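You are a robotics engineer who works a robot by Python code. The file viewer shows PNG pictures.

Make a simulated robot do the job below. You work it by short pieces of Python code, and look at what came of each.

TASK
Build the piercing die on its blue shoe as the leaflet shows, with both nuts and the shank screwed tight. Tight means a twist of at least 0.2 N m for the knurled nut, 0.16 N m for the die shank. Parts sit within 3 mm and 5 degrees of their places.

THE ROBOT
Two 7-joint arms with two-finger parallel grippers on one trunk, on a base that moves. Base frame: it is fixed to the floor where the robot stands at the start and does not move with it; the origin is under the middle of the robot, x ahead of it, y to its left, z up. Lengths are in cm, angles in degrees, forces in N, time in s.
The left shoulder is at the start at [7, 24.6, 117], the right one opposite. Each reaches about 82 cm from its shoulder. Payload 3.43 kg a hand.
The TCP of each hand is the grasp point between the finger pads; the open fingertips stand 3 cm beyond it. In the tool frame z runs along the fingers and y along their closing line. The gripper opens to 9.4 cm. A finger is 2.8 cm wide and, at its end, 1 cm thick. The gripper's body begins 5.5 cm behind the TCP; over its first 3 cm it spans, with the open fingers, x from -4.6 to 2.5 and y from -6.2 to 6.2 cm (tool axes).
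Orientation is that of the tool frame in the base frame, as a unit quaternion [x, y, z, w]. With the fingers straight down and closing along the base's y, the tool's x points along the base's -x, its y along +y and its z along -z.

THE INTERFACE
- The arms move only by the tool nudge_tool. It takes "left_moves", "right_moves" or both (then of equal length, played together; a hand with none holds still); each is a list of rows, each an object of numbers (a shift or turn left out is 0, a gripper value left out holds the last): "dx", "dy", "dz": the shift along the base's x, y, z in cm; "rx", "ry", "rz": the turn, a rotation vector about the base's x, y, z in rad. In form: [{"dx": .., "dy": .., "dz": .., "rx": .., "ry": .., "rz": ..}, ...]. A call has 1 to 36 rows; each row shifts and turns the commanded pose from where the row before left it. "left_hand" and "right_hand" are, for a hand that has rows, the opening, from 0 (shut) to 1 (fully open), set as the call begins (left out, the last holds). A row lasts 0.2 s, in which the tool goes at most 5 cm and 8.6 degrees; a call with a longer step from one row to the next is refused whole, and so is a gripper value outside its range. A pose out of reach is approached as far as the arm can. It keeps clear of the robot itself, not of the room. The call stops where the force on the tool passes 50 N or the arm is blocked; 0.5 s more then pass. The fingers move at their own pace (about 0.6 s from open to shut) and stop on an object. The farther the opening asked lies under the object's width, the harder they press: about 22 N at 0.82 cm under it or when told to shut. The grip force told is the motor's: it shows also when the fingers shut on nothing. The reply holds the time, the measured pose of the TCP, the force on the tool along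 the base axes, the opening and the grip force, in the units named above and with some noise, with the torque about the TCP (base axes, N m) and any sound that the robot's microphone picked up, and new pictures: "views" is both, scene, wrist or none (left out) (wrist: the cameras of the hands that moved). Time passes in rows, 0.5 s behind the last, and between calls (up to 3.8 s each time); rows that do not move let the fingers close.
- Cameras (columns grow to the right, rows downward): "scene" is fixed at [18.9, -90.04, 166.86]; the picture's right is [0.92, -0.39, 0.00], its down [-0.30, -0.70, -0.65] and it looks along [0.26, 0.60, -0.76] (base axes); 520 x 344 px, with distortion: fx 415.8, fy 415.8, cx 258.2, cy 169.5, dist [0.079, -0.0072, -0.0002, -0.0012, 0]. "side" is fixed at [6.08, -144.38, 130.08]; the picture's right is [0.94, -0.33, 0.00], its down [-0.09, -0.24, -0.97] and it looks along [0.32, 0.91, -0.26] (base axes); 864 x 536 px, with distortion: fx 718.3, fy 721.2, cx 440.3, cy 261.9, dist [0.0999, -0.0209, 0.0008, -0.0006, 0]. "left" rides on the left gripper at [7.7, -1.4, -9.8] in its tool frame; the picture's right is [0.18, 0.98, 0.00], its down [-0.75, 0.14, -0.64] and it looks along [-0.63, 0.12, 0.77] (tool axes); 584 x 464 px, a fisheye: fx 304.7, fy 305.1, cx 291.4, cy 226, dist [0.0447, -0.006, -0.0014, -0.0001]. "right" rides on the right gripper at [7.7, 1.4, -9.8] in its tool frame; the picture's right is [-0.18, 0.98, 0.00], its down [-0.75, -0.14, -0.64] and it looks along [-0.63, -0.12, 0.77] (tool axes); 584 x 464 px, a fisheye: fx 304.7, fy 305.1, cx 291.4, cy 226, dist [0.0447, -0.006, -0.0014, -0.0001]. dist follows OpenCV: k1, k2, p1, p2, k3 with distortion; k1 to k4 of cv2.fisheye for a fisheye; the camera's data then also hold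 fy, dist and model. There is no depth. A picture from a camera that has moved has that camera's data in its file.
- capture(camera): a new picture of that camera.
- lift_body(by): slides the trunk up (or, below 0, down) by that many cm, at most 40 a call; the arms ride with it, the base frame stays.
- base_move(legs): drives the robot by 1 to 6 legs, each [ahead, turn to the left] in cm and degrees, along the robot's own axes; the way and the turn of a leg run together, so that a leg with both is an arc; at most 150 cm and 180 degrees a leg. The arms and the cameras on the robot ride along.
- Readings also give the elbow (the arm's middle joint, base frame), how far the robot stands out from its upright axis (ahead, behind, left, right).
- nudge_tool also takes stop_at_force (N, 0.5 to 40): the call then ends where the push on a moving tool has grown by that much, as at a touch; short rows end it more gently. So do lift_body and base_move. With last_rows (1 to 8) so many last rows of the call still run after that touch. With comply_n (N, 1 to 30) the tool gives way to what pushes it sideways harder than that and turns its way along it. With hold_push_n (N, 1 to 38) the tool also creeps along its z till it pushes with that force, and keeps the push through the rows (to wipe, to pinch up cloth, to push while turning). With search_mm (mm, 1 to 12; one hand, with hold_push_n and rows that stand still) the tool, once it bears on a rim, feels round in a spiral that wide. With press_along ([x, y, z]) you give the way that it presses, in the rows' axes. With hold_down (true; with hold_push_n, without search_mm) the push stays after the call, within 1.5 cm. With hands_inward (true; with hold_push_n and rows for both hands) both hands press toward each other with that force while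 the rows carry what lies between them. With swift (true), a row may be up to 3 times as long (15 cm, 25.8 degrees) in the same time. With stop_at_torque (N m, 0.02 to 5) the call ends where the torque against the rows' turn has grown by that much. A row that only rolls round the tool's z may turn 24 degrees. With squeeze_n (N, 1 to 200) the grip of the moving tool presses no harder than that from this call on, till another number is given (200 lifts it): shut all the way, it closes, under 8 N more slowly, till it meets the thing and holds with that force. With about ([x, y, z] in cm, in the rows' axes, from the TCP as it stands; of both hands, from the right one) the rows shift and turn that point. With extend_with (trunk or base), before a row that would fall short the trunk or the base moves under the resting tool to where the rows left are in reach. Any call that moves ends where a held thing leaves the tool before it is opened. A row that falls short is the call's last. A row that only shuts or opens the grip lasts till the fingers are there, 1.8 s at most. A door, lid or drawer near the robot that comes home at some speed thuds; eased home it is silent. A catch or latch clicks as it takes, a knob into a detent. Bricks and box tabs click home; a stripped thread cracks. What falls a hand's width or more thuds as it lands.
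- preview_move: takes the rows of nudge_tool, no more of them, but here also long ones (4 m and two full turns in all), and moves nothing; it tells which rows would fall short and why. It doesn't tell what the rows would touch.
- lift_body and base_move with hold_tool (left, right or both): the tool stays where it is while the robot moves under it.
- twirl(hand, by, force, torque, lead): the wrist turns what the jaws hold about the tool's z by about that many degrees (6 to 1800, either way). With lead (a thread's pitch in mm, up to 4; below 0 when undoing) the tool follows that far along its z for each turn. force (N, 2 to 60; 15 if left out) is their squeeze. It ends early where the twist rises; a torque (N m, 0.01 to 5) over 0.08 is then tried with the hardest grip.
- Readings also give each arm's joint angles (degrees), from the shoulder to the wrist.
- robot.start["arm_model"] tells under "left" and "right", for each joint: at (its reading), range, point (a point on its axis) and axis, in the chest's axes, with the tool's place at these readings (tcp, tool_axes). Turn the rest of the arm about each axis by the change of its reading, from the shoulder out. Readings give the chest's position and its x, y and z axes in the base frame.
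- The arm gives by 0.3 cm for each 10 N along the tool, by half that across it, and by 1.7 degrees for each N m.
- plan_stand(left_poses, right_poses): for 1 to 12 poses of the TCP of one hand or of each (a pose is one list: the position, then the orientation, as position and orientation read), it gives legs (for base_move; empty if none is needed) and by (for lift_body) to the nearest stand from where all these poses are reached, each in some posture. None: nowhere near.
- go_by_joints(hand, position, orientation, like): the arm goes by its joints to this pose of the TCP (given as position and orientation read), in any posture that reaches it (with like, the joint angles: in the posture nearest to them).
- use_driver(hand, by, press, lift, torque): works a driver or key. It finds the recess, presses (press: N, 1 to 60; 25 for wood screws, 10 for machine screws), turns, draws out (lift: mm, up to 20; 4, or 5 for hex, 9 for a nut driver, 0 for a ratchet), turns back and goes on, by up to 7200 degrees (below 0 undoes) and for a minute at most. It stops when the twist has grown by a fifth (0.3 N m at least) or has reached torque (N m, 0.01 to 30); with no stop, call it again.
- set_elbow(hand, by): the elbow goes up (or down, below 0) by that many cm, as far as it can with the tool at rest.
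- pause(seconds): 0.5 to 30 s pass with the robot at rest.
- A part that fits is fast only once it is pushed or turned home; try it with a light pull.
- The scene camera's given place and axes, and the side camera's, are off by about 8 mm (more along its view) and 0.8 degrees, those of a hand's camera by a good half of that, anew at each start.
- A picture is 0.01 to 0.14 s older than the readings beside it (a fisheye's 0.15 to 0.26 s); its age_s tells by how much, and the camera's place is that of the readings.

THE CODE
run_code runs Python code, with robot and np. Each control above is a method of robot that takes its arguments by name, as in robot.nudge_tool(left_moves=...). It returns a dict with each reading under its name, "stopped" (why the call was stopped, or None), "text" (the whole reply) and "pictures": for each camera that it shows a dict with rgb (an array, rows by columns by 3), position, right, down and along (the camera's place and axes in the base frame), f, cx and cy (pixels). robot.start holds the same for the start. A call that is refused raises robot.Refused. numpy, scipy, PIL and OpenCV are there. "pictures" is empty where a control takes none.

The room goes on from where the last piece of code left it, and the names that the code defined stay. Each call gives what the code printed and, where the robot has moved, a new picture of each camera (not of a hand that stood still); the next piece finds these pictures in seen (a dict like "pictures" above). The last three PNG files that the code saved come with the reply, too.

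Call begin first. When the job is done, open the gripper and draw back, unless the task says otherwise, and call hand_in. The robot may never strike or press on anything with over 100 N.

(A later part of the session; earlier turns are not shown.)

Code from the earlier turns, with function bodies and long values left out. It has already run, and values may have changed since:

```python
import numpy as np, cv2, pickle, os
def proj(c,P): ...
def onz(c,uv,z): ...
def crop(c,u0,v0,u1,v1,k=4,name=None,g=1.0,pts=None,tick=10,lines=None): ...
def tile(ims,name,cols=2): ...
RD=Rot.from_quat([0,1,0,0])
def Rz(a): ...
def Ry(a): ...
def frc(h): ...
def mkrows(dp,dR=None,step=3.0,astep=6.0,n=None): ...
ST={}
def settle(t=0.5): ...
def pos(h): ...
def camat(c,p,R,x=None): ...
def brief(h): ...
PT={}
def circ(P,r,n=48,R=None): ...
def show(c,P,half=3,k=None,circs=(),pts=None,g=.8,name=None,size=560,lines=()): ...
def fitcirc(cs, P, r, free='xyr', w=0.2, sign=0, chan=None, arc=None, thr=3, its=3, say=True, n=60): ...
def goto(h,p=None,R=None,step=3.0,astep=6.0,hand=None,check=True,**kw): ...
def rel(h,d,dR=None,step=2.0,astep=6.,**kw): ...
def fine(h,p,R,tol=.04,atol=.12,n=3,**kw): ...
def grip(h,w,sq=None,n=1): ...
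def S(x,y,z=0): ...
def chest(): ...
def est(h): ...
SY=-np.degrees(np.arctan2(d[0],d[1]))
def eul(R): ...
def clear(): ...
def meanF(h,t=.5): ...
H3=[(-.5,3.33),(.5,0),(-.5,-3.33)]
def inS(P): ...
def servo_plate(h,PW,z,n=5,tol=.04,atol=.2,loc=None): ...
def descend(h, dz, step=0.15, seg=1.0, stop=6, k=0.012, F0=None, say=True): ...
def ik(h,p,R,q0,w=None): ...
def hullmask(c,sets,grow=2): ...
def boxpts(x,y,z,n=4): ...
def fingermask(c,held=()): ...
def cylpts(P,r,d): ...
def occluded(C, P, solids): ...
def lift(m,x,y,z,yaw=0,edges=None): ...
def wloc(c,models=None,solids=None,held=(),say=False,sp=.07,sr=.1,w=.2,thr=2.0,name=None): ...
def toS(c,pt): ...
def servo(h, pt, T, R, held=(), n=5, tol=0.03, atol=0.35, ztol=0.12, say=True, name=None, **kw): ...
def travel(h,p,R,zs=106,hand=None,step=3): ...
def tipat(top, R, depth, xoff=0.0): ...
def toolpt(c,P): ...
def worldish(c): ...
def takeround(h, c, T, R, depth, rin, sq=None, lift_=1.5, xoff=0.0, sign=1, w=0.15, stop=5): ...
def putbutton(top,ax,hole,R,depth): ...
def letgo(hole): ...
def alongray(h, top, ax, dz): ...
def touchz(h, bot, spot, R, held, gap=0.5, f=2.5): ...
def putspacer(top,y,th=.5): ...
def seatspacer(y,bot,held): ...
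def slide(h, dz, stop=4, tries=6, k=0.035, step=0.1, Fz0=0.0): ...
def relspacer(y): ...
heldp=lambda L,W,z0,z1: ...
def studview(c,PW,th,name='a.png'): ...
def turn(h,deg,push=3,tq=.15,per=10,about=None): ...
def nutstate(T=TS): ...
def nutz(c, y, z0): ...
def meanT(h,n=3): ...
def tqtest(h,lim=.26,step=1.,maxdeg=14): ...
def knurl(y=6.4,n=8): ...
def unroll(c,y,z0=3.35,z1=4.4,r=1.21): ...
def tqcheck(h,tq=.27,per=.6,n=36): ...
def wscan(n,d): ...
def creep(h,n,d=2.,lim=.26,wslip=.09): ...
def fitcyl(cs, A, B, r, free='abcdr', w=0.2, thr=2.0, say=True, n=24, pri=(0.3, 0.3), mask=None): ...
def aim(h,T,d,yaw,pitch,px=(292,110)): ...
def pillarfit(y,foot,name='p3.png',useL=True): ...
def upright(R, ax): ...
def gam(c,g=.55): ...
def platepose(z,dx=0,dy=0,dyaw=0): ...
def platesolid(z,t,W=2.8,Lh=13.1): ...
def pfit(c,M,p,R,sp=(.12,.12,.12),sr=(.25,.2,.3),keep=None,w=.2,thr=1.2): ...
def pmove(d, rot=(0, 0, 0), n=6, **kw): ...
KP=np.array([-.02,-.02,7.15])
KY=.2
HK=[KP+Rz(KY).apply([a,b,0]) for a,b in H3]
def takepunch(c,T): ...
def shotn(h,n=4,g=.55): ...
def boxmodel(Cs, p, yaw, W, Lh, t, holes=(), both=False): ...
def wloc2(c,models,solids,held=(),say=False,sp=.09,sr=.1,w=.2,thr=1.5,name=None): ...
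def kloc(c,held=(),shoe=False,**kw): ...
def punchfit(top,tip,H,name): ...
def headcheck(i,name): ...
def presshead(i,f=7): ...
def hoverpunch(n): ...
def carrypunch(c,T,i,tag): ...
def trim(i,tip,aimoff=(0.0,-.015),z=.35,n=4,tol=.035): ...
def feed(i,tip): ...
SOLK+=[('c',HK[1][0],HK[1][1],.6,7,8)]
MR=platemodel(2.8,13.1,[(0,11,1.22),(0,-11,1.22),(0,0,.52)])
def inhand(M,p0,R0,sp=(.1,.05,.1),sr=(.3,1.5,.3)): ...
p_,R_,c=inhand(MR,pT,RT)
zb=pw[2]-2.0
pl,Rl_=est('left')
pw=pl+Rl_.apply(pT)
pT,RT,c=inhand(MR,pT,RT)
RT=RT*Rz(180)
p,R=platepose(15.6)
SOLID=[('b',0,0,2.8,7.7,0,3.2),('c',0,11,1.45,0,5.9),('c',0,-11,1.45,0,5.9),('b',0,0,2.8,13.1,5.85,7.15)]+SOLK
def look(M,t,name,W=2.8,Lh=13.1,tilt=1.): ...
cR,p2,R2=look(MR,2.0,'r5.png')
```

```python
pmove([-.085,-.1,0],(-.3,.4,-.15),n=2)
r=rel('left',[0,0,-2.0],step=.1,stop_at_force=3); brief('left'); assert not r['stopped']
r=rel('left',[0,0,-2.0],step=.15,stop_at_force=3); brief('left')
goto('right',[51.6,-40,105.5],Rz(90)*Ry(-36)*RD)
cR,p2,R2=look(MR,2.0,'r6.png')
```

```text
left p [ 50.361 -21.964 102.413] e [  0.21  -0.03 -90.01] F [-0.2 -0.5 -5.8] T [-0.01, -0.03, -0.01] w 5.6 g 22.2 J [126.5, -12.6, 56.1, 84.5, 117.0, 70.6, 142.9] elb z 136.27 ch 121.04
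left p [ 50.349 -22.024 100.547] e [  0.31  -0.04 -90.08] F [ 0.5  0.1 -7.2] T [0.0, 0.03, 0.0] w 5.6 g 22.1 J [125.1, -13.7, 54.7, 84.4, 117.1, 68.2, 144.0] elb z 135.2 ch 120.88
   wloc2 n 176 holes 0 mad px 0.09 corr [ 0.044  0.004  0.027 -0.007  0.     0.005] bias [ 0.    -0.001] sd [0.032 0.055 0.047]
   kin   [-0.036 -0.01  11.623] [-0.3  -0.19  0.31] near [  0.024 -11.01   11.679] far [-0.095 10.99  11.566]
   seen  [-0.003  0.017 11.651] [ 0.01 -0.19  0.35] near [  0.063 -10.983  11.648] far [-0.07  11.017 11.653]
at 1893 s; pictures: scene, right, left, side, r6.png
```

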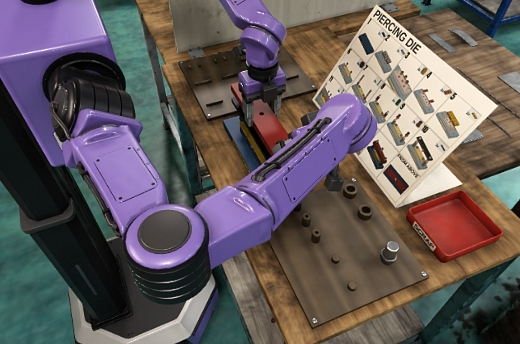

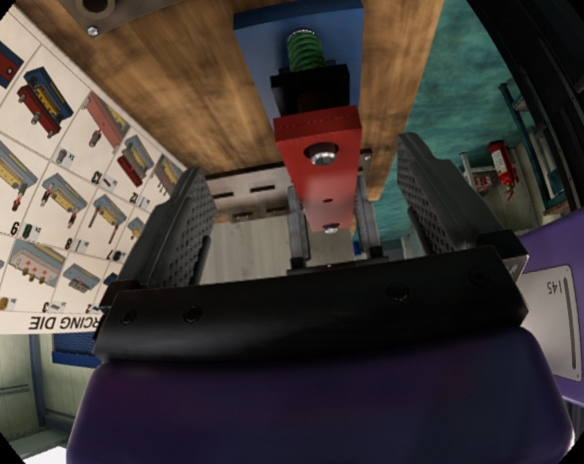

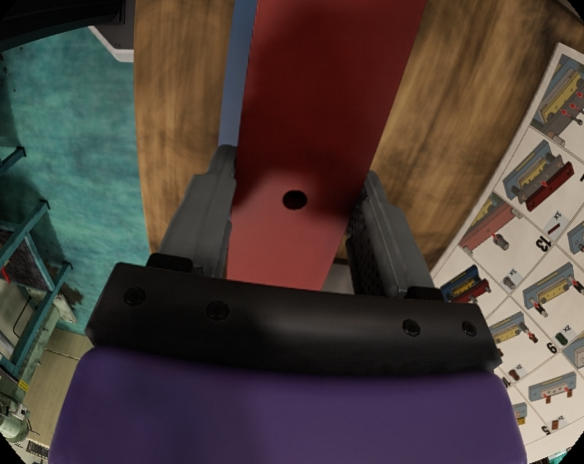

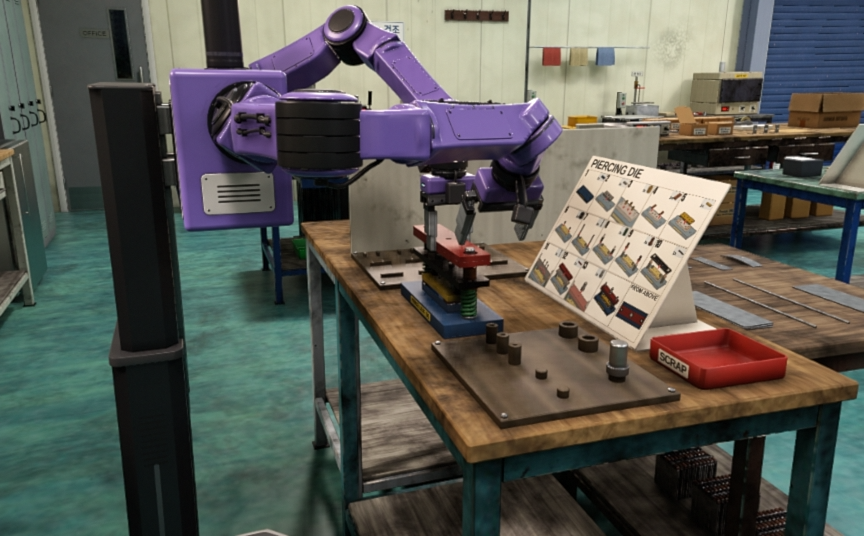

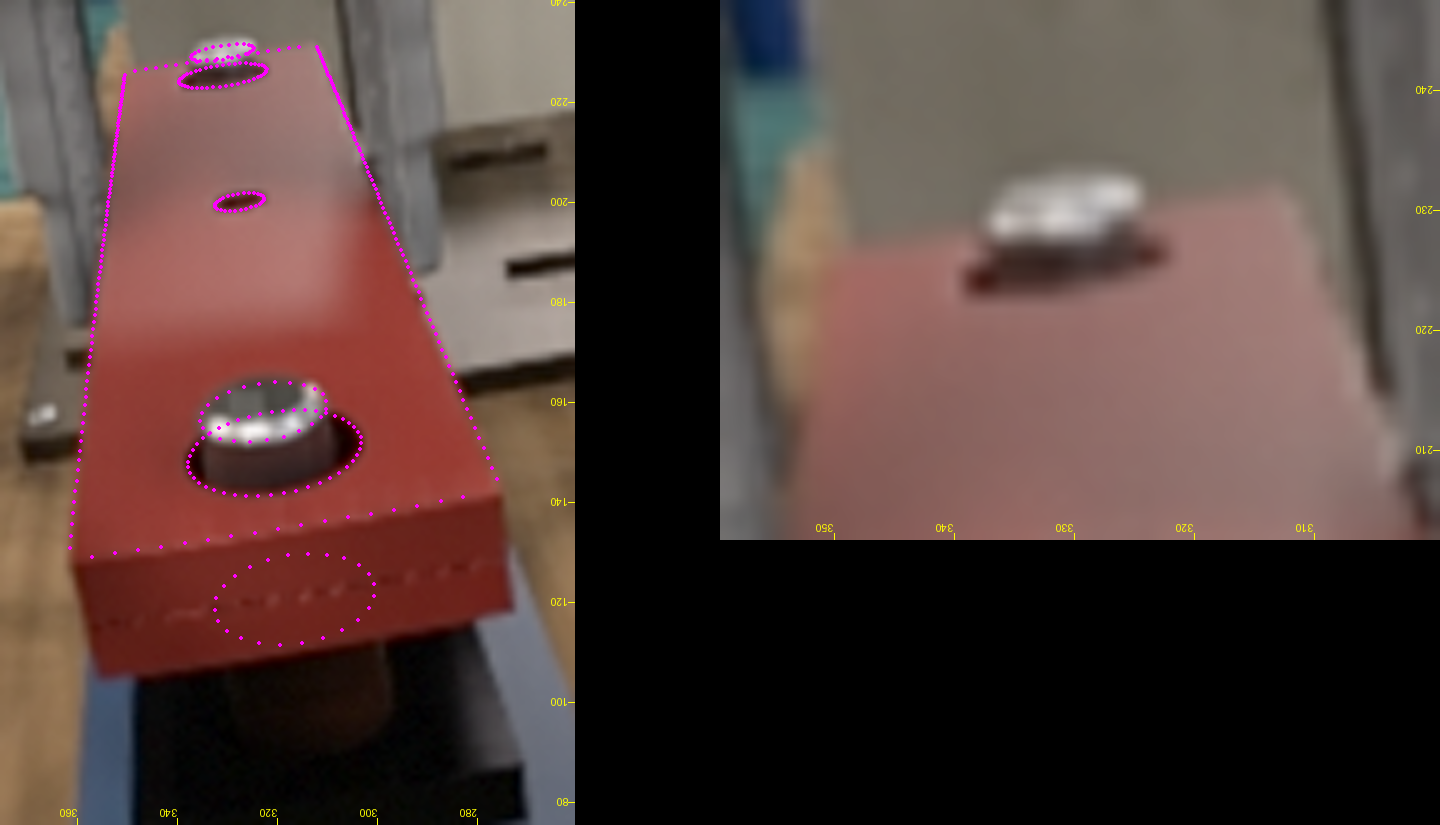

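```python
rel('left',[-.02,0,0])
r=rel('left',[0,0,-.95],step=.06,stop_at_force=3); brief('left')
cR,p2,R2=look(MR,2.0,'r7.png',tilt=2.)
```

```text
left p [ 50.345 -22.01   99.454] e [ -0.32   0.01 -90.14] F [ 1.   0.3 -7.5] T [0.04, -0.02, -0.09] w 5.6 g 22.0 J [123.6, -14.1, 54.1, 83.9, 116.9, 67.6, 144.1] elb z 134.83 ch 120.88
   wloc2 n 196 holes 0 mad px 0.11 corr [ 0.046  0.003  0.025 -0.013 -0.008  0.014] bias [ 0. -0.] sd [0.034 0.054 0.047]
   kin   [-0.105 -0.037 10.644] [-0.28  0.33  0.16] near [ -0.073 -11.036  10.698] far [-0.136 10.963 10.59 ]
   seen  [-0.045  0.009 10.642] [-0.07  0.34  0.13] near [ -0.02  -10.991  10.655] far [-0.07  11.009 10.628]
   pillars x [-0.06, -0.013]
at 1898 s; pictures: scene, left, side, r7.png
```

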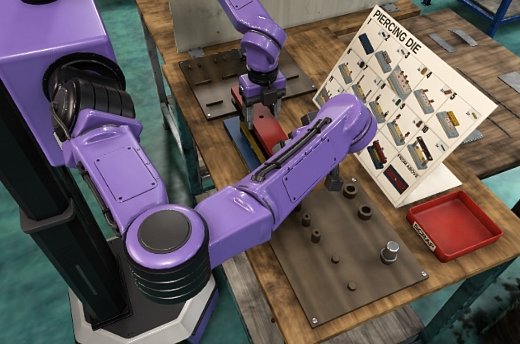

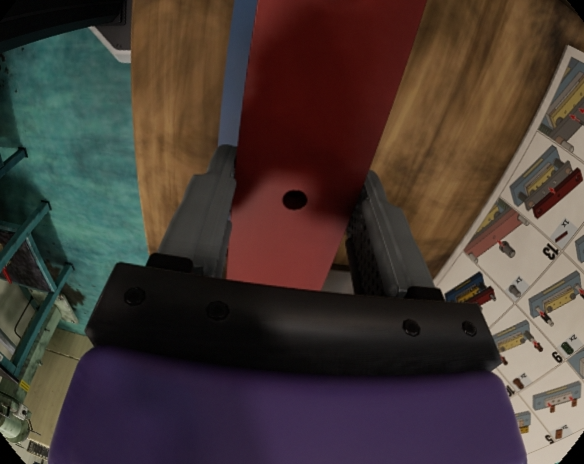

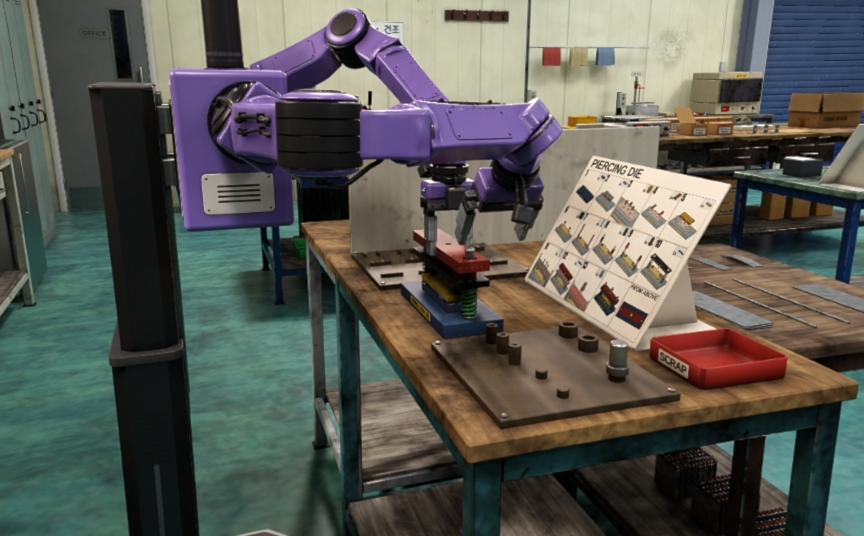

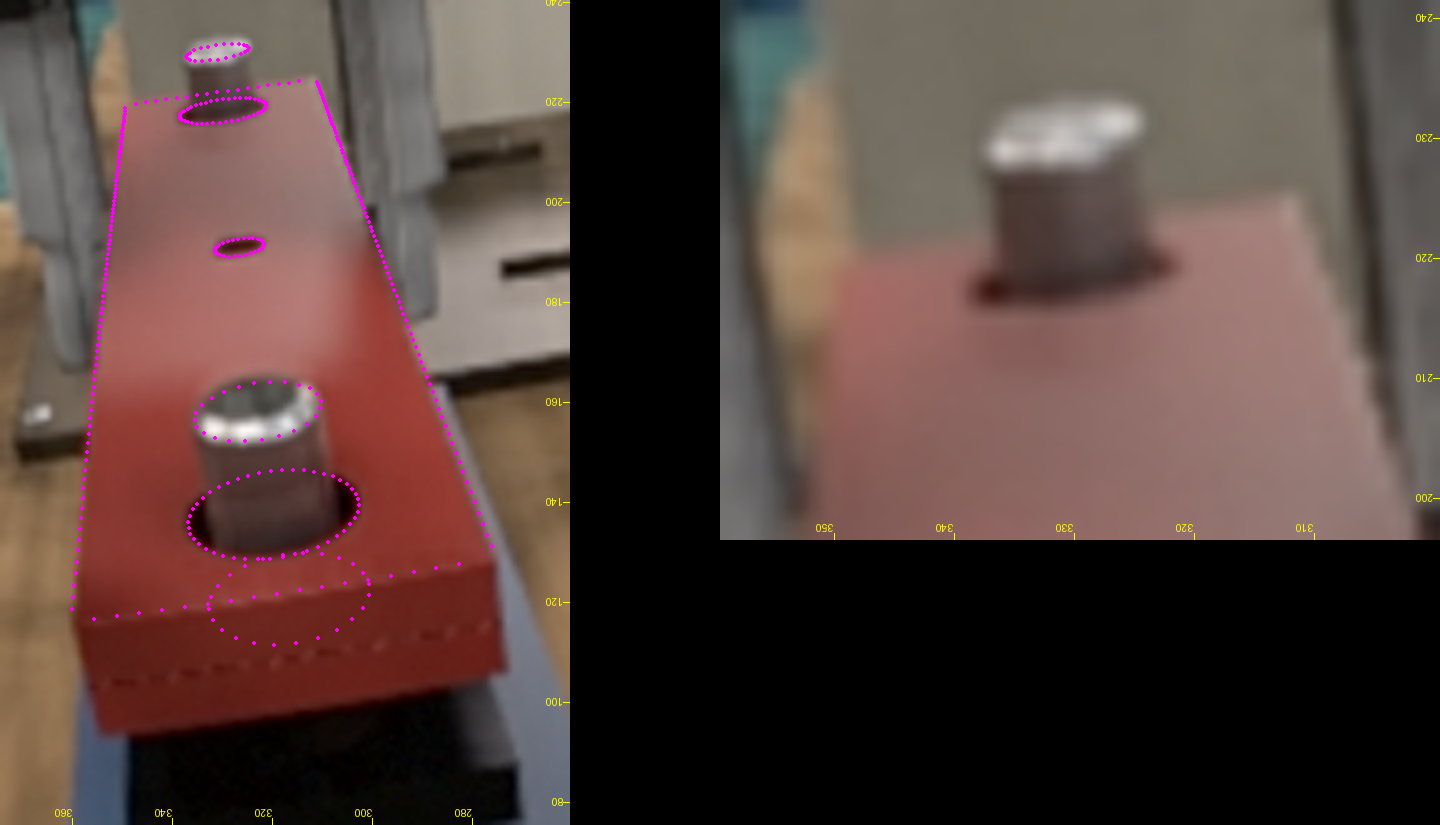

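```python
for i in range(2):
    r=rel('left',[0,0,-.9],step=.06,stop_at_force=4); print(pos('left'),frc('left'),ST['left_wrist_torque'])
    cR,p2,R2=look(MR,2.0,'r8.png',tilt=2.)
    if r['stopped'] or abs(R2.as_euler('xyz',degrees=True)[0])>1.2: break
```

```text
[ 50.394 -22.026  98.535] [-0.6  0.8 -6.9] [-0.08, 0.03, -0.09]
   wloc2 n 207 holes 0 mad px 0.10 corr [ 0.033  0.014  0.039 -0.019 -0.008 -0.002] bias [0.    0.003] sd [0.036 0.054 0.047]
   kin   [-0.098 -0.034  9.706] [-0.31  0.33  0.3 ] near [ -0.041 -11.034   9.766] far [-0.155 10.965  9.647]
   seen  [ 0.004 -0.008  9.702] [0.19 0.31 0.2 ] near [  0.042 -11.007   9.665] far [-0.034 10.992  9.738]
   pillars x [0.01, -0.027]
   >> stopped in row 16 (left hand): the force on the tool changed by as much as was asked; the commanded pose now lies on the row's line, as far along as the tool got
[ 50.408 -22.003  97.805] [-0.7  0.3 -4.7] [0.2, -0.05, 0.02]
   wloc2 n 218 holes 0 mad px 0.11 corr [ 0.019  0.017  0.051 -0.017 -0.004 -0.001] bias [0.    0.003] sd [0.037 0.054 0.047]
   kin   [-0.059 -0.007  9.017] [-0.15  0.26  0.26] near [ -0.009 -11.007   9.046] far [-0.109 10.993  8.988]
   seen  [0.019 0.021 9.039] [0.44 0.27 0.14] near [  0.046 -10.979   8.954] far [-0.008 11.02   9.124]
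   pillars x [0.01, -0.028]
at 1906 s; pictures: scene, left, side, r8.png
```

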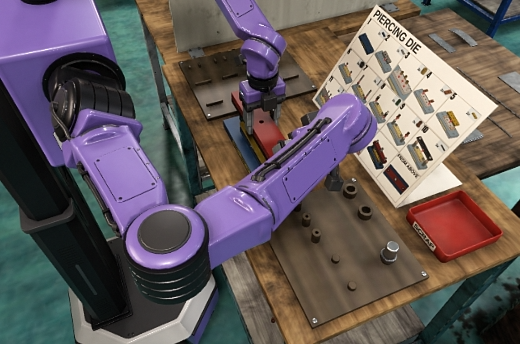

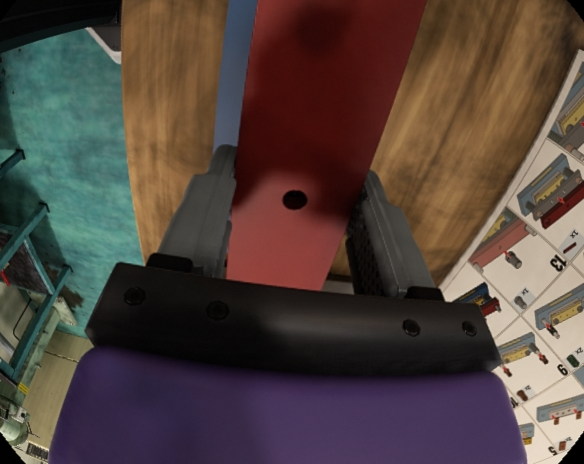

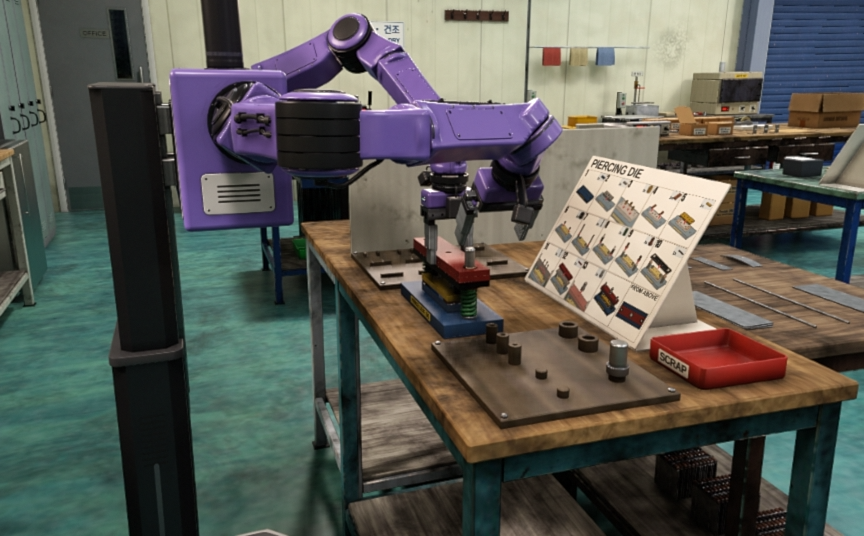

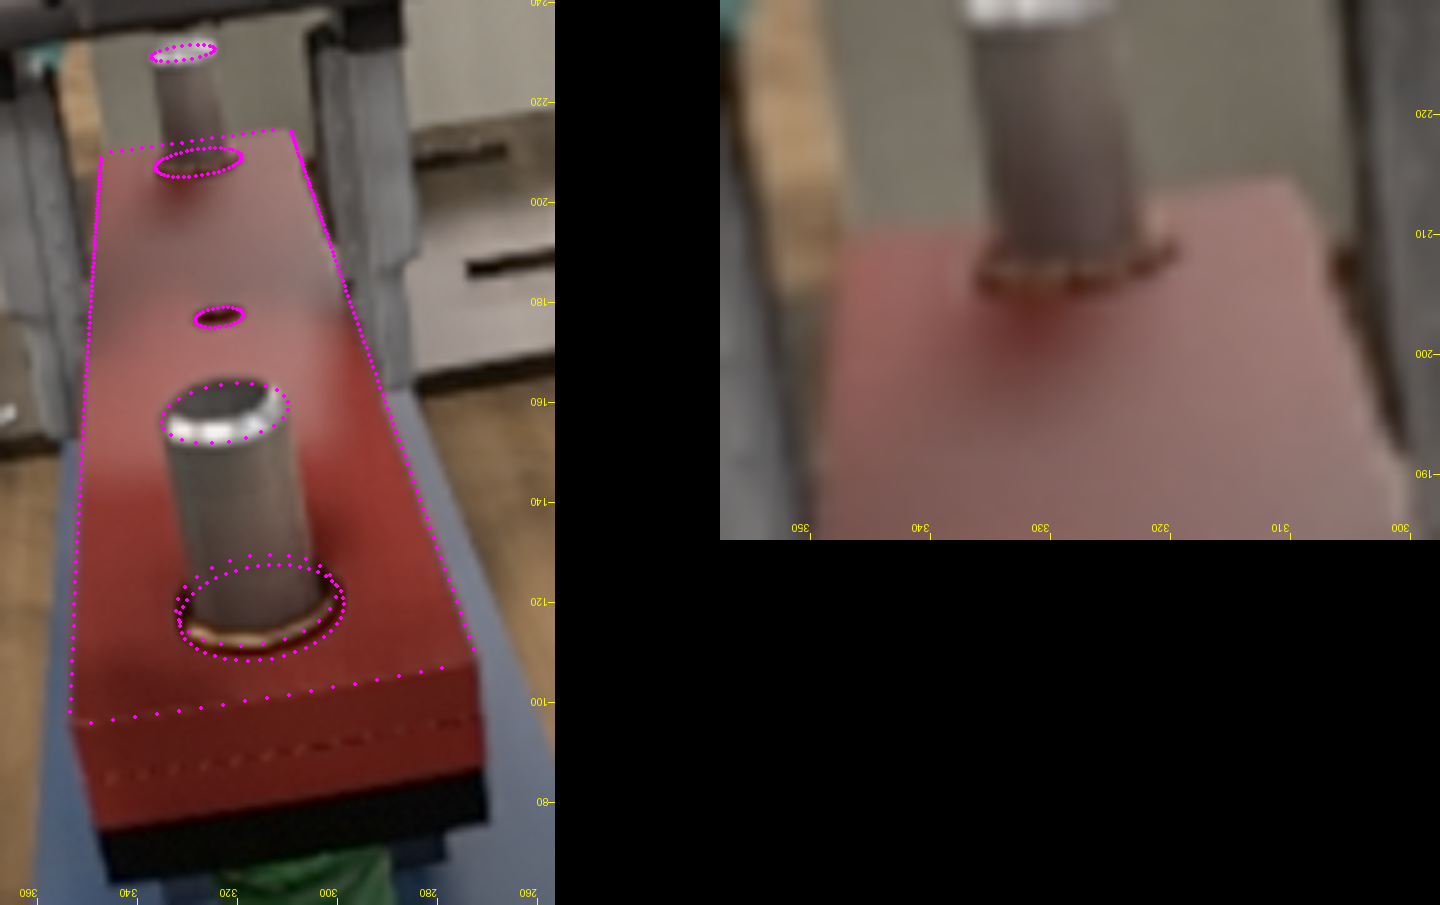

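```python
for i in range(10):
    F=meanF('left'); print(pos('left'),F,ST['left_wrist_torque'])
    if F[2]>7: break
    rel('left',[0,0,-.1])
rel('left',[0,0,.2]); print(meanF('left'))
cR,p2,R2=look(MR,2.0,'r9.png',tilt=2.)
grip('left',7.2); r=rel('left',[0,0,3],step=.5,stop_at_force=4); brief('left')
goto('left',[50.4,-21.9,107],Rz(270)*RD); c=shotn('left',3,.8)
Cs=inS(c['position']); SOLID+=[('b',0,0,2.8,13.1,7.1,9.1)]
c=wloc2(c,[boxmodel(Cs,[0,0,0],0,5.5,13.5,0,both=True)],SOLID,say=True)
p_,R_,sd=pfit(c,MR,S(0,0,9.1),Rz(SY+.2),sp=(.1,.1,.15),sr=(.5,.2,.3),keep=lambda P,g:(g<0)|(g==2)); print(inS(p_),R_.as_euler('xyz',degrees=True)-[0,0,SY],sd)
goto('left',[52,0,108],Rz(270)*RD); goto('left',[47,0,103],Rz(277)*Ry(-36)*RD,hand=1.); brief('left'); print(clear())
```

```text
[ 50.344 -21.981  97.795] [ 1.4 -0.2 -5. ] [0.15, -0.1, -0.03]
[ 50.419 -21.996  97.822] [-0.4  0.6 -2.2] [0.02, -0.05, 0.0]
[ 50.369 -21.995  97.811] [1.1 0.6 0.6] [0.06, -0.15, 0.01]
[ 50.369 -21.995  97.811] [0.9 0.1 1.1] [0.05, -0.16, -0.02]
[ 50.389 -22.015  97.851] [ 1.8 -0.4  3.2] [0.09, -0.15, -0.02]
[ 50.333 -22.02   97.832] [ 2.1 -0.6  5.5] [0.07, -0.09, -0.03]
[ 50.411 -22.058  97.787] [0.7 1.4 9.6] [0.09, -0.03, -0.02]
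[0.  0.5 4.2]
   wloc2 n 218 holes 0 mad px 0.09 corr [-0.017  0.037  0.075 -0.013  0.007  0.001] bias [0.    0.004] sd [0.037 0.054 0.047]
   kin   [-0.012 -0.063  9.021] [-0.16  0.14  0.32] near [  0.05  -11.063   9.052] far [-0.074 10.937  8.989]
   seen  [-0.008 -0.027  9.052] [0.54 0.11 0.21] near [  0.033 -11.027   8.949] far [-0.049 10.972  9.155]
   pillars x [0.028, -0.035]
left p [ 50.396 -22.072 100.394] e [ -0.26   0.02 -90.12] F [ 0.1 -0.1 -0.3] T [-0.02, 0.0, -0.02] w 7.18 g 0.1 J [124.2, -13.6, 55.0, 83.7, 116.5, 69.1, 143.5] elb z 135.2 ch 120.8
   wloc2 n 130 holes 0 mad px 0.11 corr [-0.038  0.02   0.003  0.011  0.015  0.02 ] bias [ 0.    -0.004] sd [0.035 0.062 0.069]
[-0.039 -0.01   9.097] [-0.33   0.018  0.199] [0.009 0.038 0.083 0.21  0.197 0.055]
left p [ 47.086  -0.118 102.964] e [ -0.56 -35.72 -82.48] F [-0.3  0.8 -0.2] T [0.01, -0.04, 0.0] w 9.4 g 0.0 J [134.9, 54.8, 38.4, 133.7, 110.6, 37.4, 138.9] elb z 132.22 ch 120.82
15.7
at 1923 s; pictures: scene, left, side, r9.png
```

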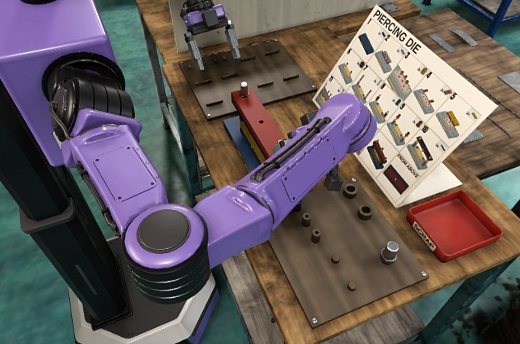

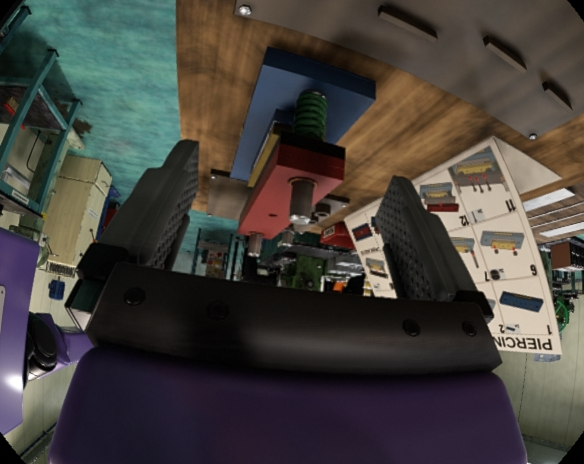

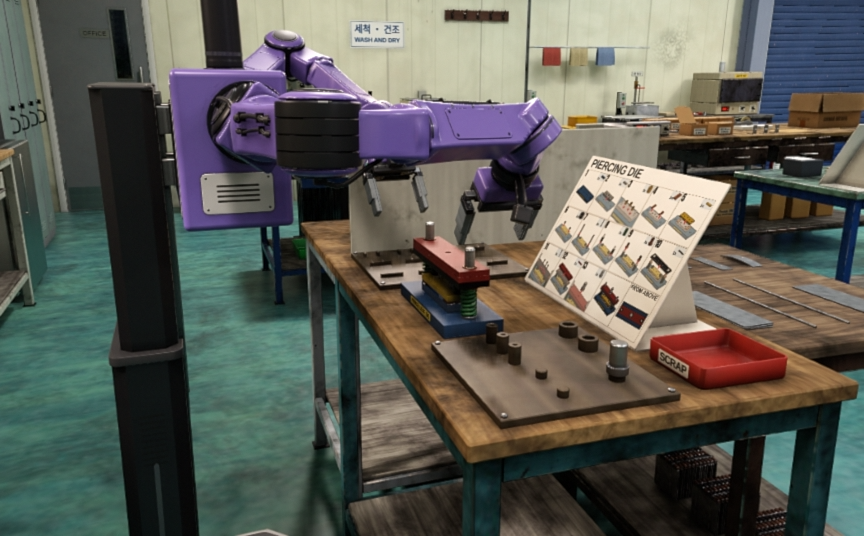

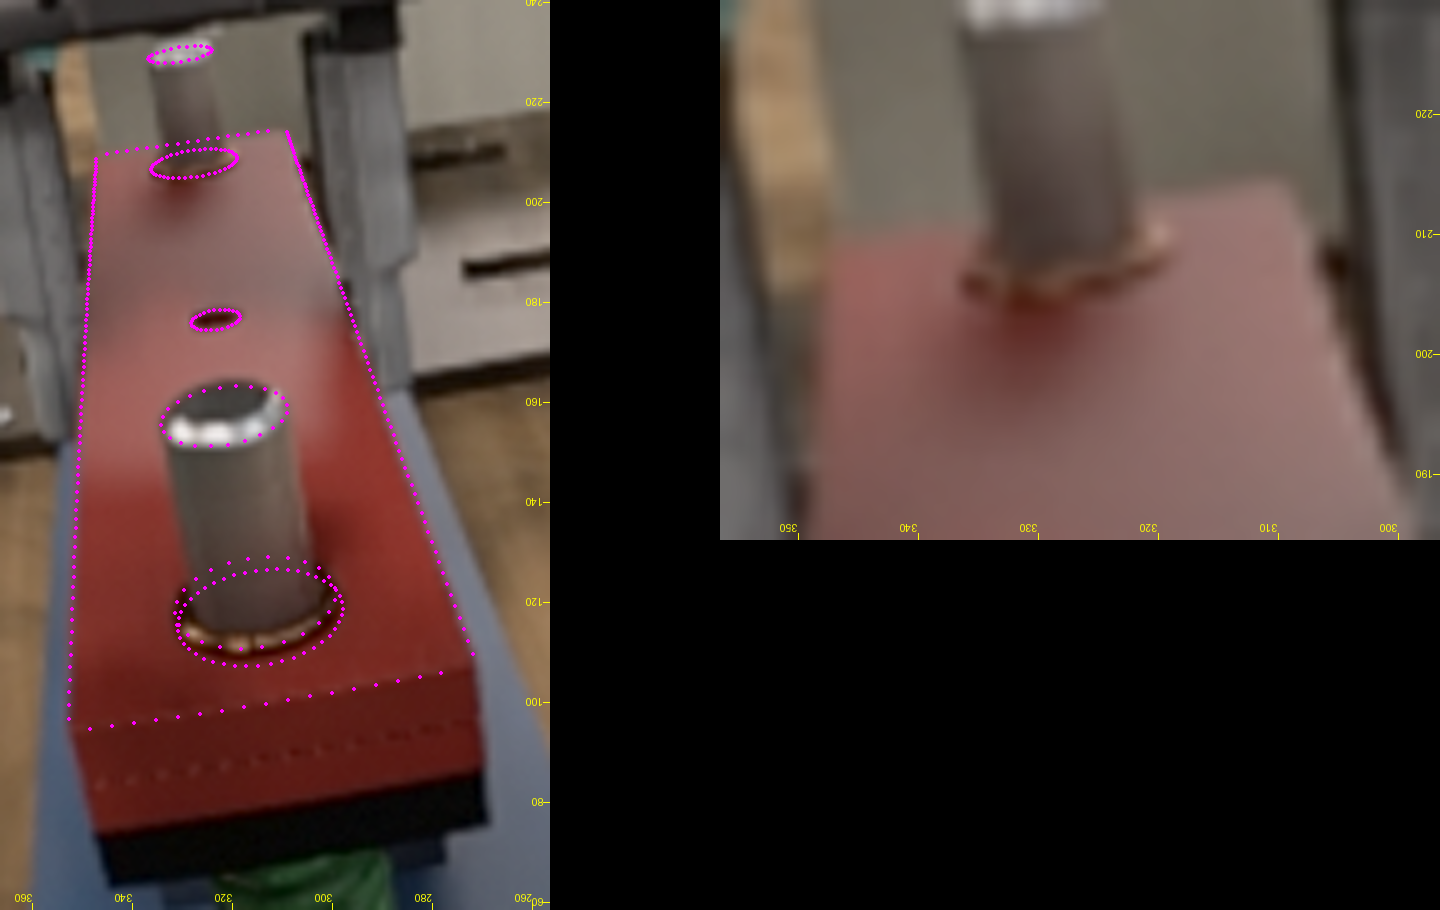

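```python
cL=shotn('left',3,.6); im0=show(cL,S(0,8,7),7,size=800,g=1.).rotate(180)
goto('right',[52,-46,109],Rz(70)*Ry(-15)*RD); goto('right',[54,-54,106],RD,hand=3.8/9.4)
T=np.array(PT['shank']); print(T)
o=aim('right',T-[0,0,2],19,0,35,(292,110)); print(o[0],o[0]+o[1].apply([0,0,3]))
goto('right',o[0],o[1]); SH=[shotn('right',2,.7)]; brief('right')
goto('right',[T[0],T[1],99],RD); SH.append(shotn('right',2,.7)); brief('right')
tile([im0]+[show(c,T-[0,0,2.5],4,size=800,g=1.).rotate(180) for c in SH],'s1.png',3)
```

```text
[ 62.164 -60.966  91.637]
[ 58.901 -60.841  97.084] [ 60.622 -60.841  94.627]
right p [ 58.975 -60.923  97.133] e [ -0.4  -34.95   0.26] F [-0.1  0.  -0.2] T [-0.04, 0.01, -0.02] w 3.8 g 0.0 J [150.4, 108.6, 27.6, 106.5, -93.6, -66.7, 27.2] elb z 112.83 ch 120.82
right p [ 62.122 -60.943  99.029] e [ 0.26 -0.25 -0.23] F [ 0.1 -0.6  0.3] T [-0.01, -0.01, 0.01] w 3.8 g 0.0 J [129.9, 57.9, 24.1, 75.3, -37.8, -80.0, 22.8] elb z 129.12 ch 120.75
at 1933 s; pictures: scene, right, side
```

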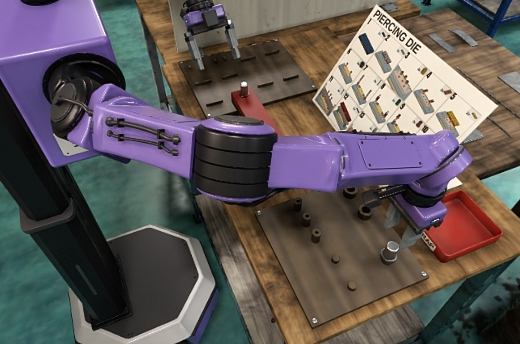

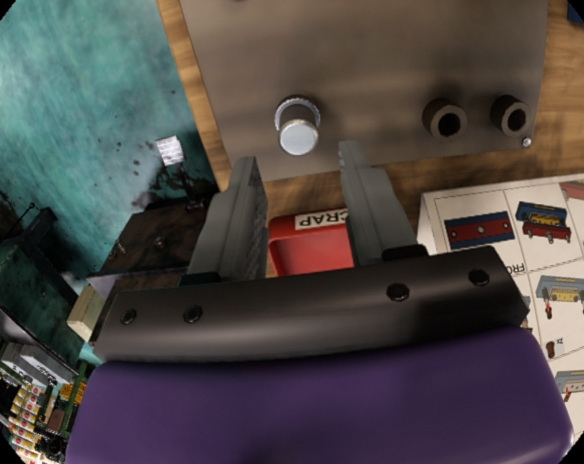

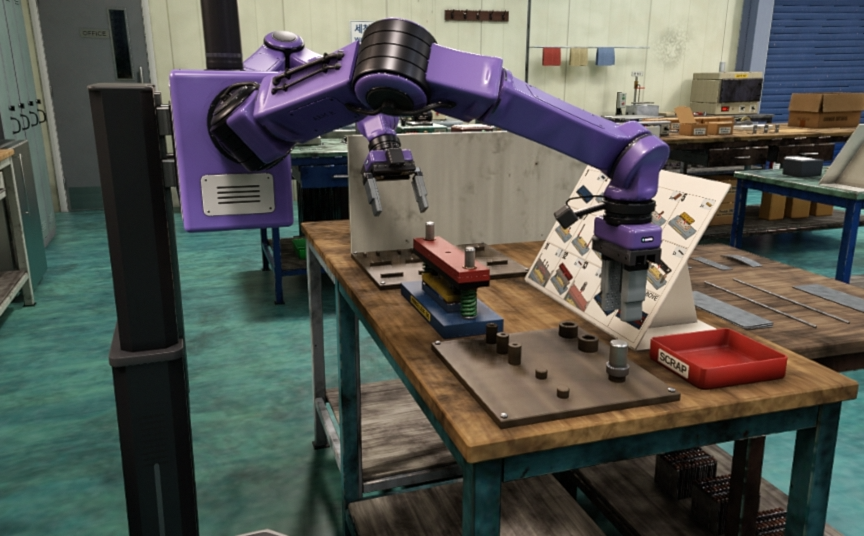

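View /workdir/runs/start0/s1.png

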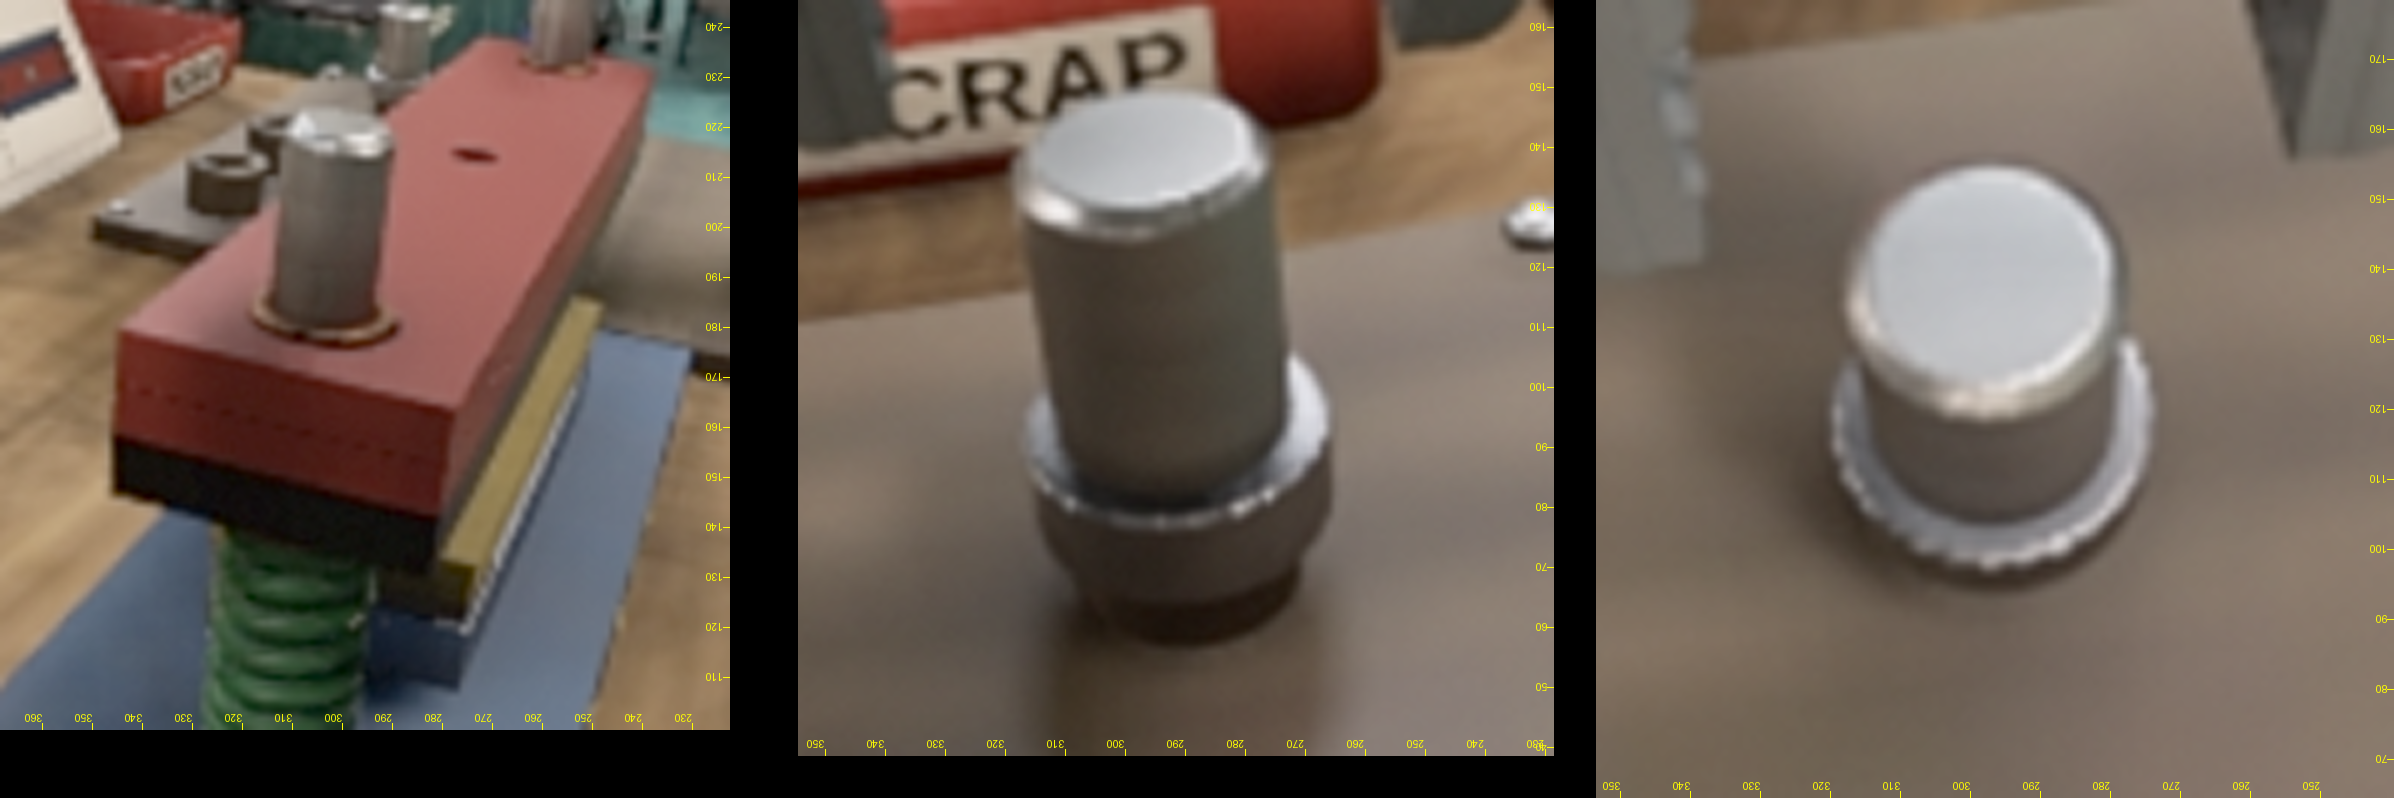

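```python
x1=fitcirc(SH,[62.2,-60.95,91.65],1.05,'xyzr',.15,sign=-1,arc=(-80,80))
x2=fitcirc(SH,[62.2,-60.95,88.3],1.58,'xyzr',.25,sign=-1,arc=(70,290))
a,b,r_=fitcyl(SH[:1],[62.2,-60.95,88.9],[62.2,-60.95,91.2],1.25,'bdr',pri=(.1,.1))
c=SH[1]; T=np.array([x2[0],x2[1],91.68])
r=rel('right',tipat(T,RD,2.6)-c['p'],RD*c['R'].inv(),step=.5,stop_at_force=4); assert not r['stopped']
settle(); pg,Rg=est('right'); grip('right',0); brief('right'); settle(); pg2,Rg2=est('right'); print(pg,eul(Rg),pg2,eul(Rg2))
r=rel('right',[0,0,1.5],step=.15,stop_at_force=6); brief('right')
r=rel('right',[0,0,1.5],step=.3,stop_at_force=6)
c=shotn('right',2,.7); k=camat(c,np.zeros(3),Rg)
xt=fitcirc([k],[0,0,x1[2]-pg[2]],x1[3],'xyr',.2,sign=-1,arc=(-80,80))
xf=fitcirc([k],[0,0,x2[2]-pg[2]],x2[3],'xy',.2,sign=-1,arc=(115,245))
show(k,[0,0,-2],3.2,size=800,g=1.,circs=[(xt[:3],xt[3]),(xf[:3],xf[3])],name='s2.png');
```

```text
circle [ 62.124 -60.995  91.897   1.094] n 39 mad 0.007
   circle [ 62.139 -60.96   88.481   1.592] n 74 mad 0.010
   cyl [ 62.2   -60.977  88.9  ] [ 62.2   -60.992  91.2  ] r 1.231 n 48 mad 0.008
right p [ 62.15 -60.9   91.98] e [-0.24  0.01 -0.01] F [-0.2 -0.1  0.2] T [0.03, 0.04, 0.02] w 2.46 g 22.2 J [117.3, 56.4, 27.2, 72.1, -41.0, -69.9, 18.6] elb z 126.66 ch 121.25
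[ 62.15  -60.929  91.977] [-0.06 -0.15 -0.01] [ 62.185 -60.969  91.946] [-0.32  0.18  0.07]
right p [ 62.214 -61.027  93.417] e [-0.36  0.08  0.04] F [ 0.5 -0.2 -2.2] T [-0.04, 0.01, -0.03] w 2.46 g 21.0 J [119.7, 56.6, 26.5, 72.6, -40.5, -71.9, 19.3] elb z 127.44 ch 121.25
   circle [ 0.177 -0.036 -0.08   0.964] n 27 mad 0.005
   circle [ 0.065  0.013 -3.496  1.592] n 14 mad 0.008
at 1943 s; pictures: scene, right, side, s2.png
```

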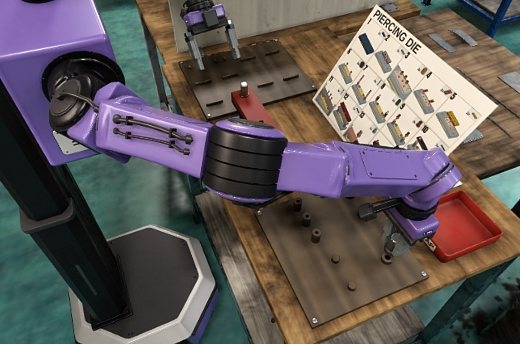

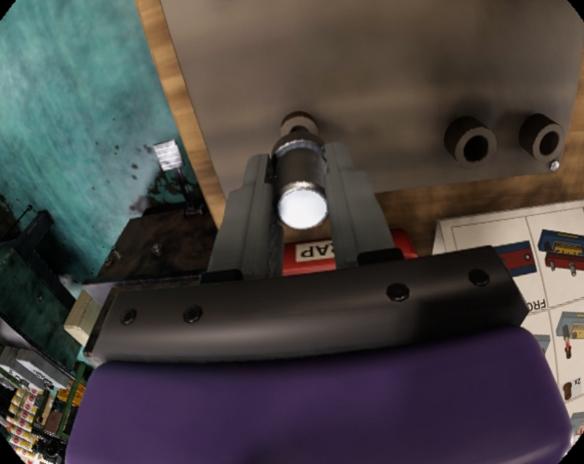

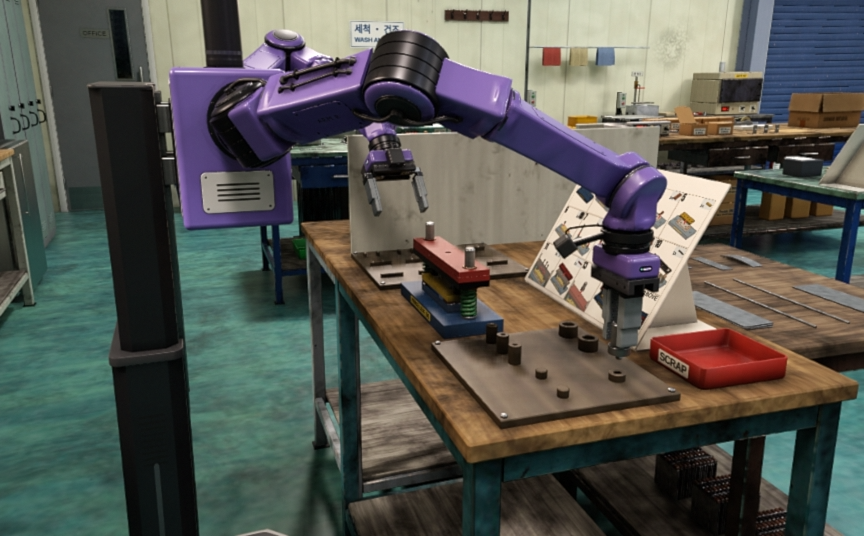

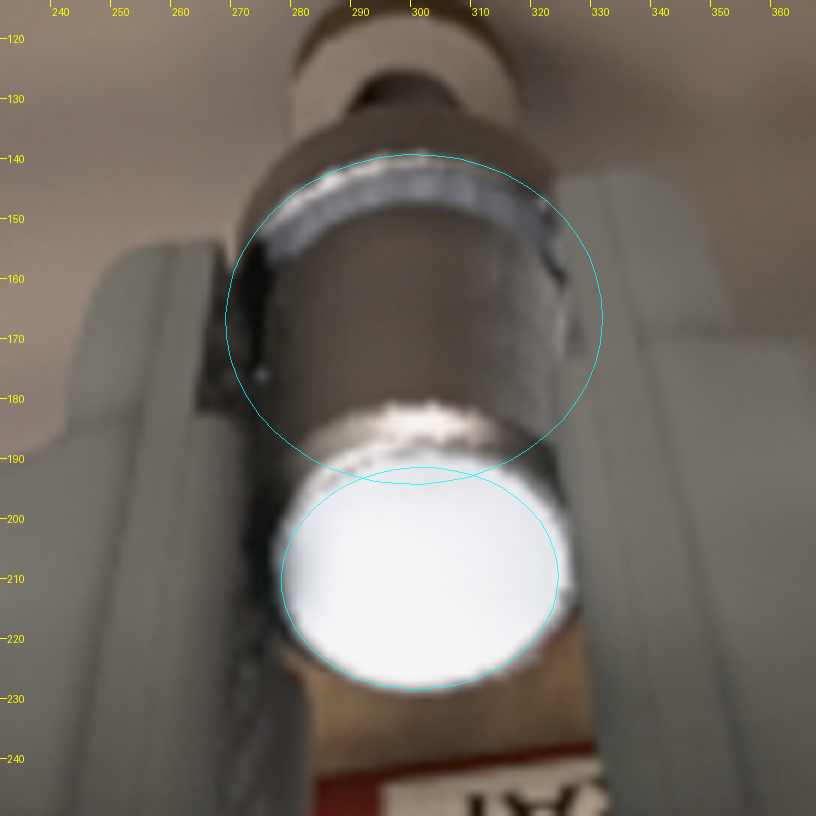

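```python
RP=np.array([-.03,-.015,9.1]); RY_=.2
SOLR=[('c',0,11,.9,0,12.6),('c',0,-11,.9,0,12.6)]
heldS=[cylpts([0,0,0],1.35,[0,0,3.6]),cylpts([0,0,3.4],1.75,[0,0,1.1]),cylpts([0,0,4.4],.65,[0,0,1.3])]
def rloc(c,held=heldS,sol=(),**kw):
    Cs=inS(c['position']); P,N,g=boxmodel(Cs,RP,RY_,2.8,13.1,0,[(0,0,.52)],both=True)
    return wloc2(c,[(P,N,g)],SOLR+list(sol),held=held,**kw)
axs=Rg.inv().apply([0,0,-1]); axs[1]=0; bot=np.array([-.065,0,5.65]); Rp=upright(Rz(SY)*RD,axs); print(eul(Rp))
travel('right',S(*(RP+[0,0,2.5]))-Rp.apply(bot),Rp,zs=109); brief('right')
cR=rloc(shotn('right',2,.8),say=True,name='s3.png'); print(toS(cR,bot)-RP)
goto('right',S(*(RP+[0,0,.8]))-Rp.apply(bot),Rp,step=.5,stop_at_force=3)
goto('left',[45,-3,101],Rz(283)*Ry(-42)*RD); print(clear())
cR=rloc(shotn('right',2,.8),say=True); print(toS(cR,bot)-RP)
cL=rloc(shotn('left',3,.7),held=(),say=True)
B=cR['p']+cR['R'].apply(bot)
show(cL,B+[0,0,1],3,size=900,g=1.,circs=[(B,.45),(B+[0,0,1.1],.5),(B+[0,0,1.1],1.6),(B+[0,0,2.15],1.6),(S(*RP),.52)]).rotate(180).save('s4.png')
```

```text
[-0.   -0.15 -0.39]
right p [ 50.35  -21.956 104.824] e [ 0.01 -0.1  -0.48] F [-0.8 -0.4 -1.8] T [-0.06, 0.0, -0.01] w 2.46 g 22.2 J [144.5, 25.1, 38.3, 119.9, -33.3, -64.1, 76.9] elb z 141.42 ch 120.96
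   wloc2 n 155 holes 3 mad px 0.17 corr [ 0.09   0.045 -0.035  0.054 -0.033 -0.095] bias [ 0.003 -0.017] sd [0.023 0.031 0.032]
[0.155 0.023 2.448]
17.4
   wloc2 n 152 holes 0 mad px 0.17 corr [ 0.121  0.007 -0.093  0.035 -0.045 -0.076] bias [ 0.    -0.019] sd [0.022 0.031 0.03 ]
[0.019 0.012 0.687]
   wloc2 n 152 holes 14 mad px 0.16 corr [ 0.031 -0.016  0.004  0.006 -0.003  0.041] bias [0.001 0.002] sd [0.042 0.074 0.033]
at 1954 s; pictures: scene, right, left, side, s3.png, s4.png
```

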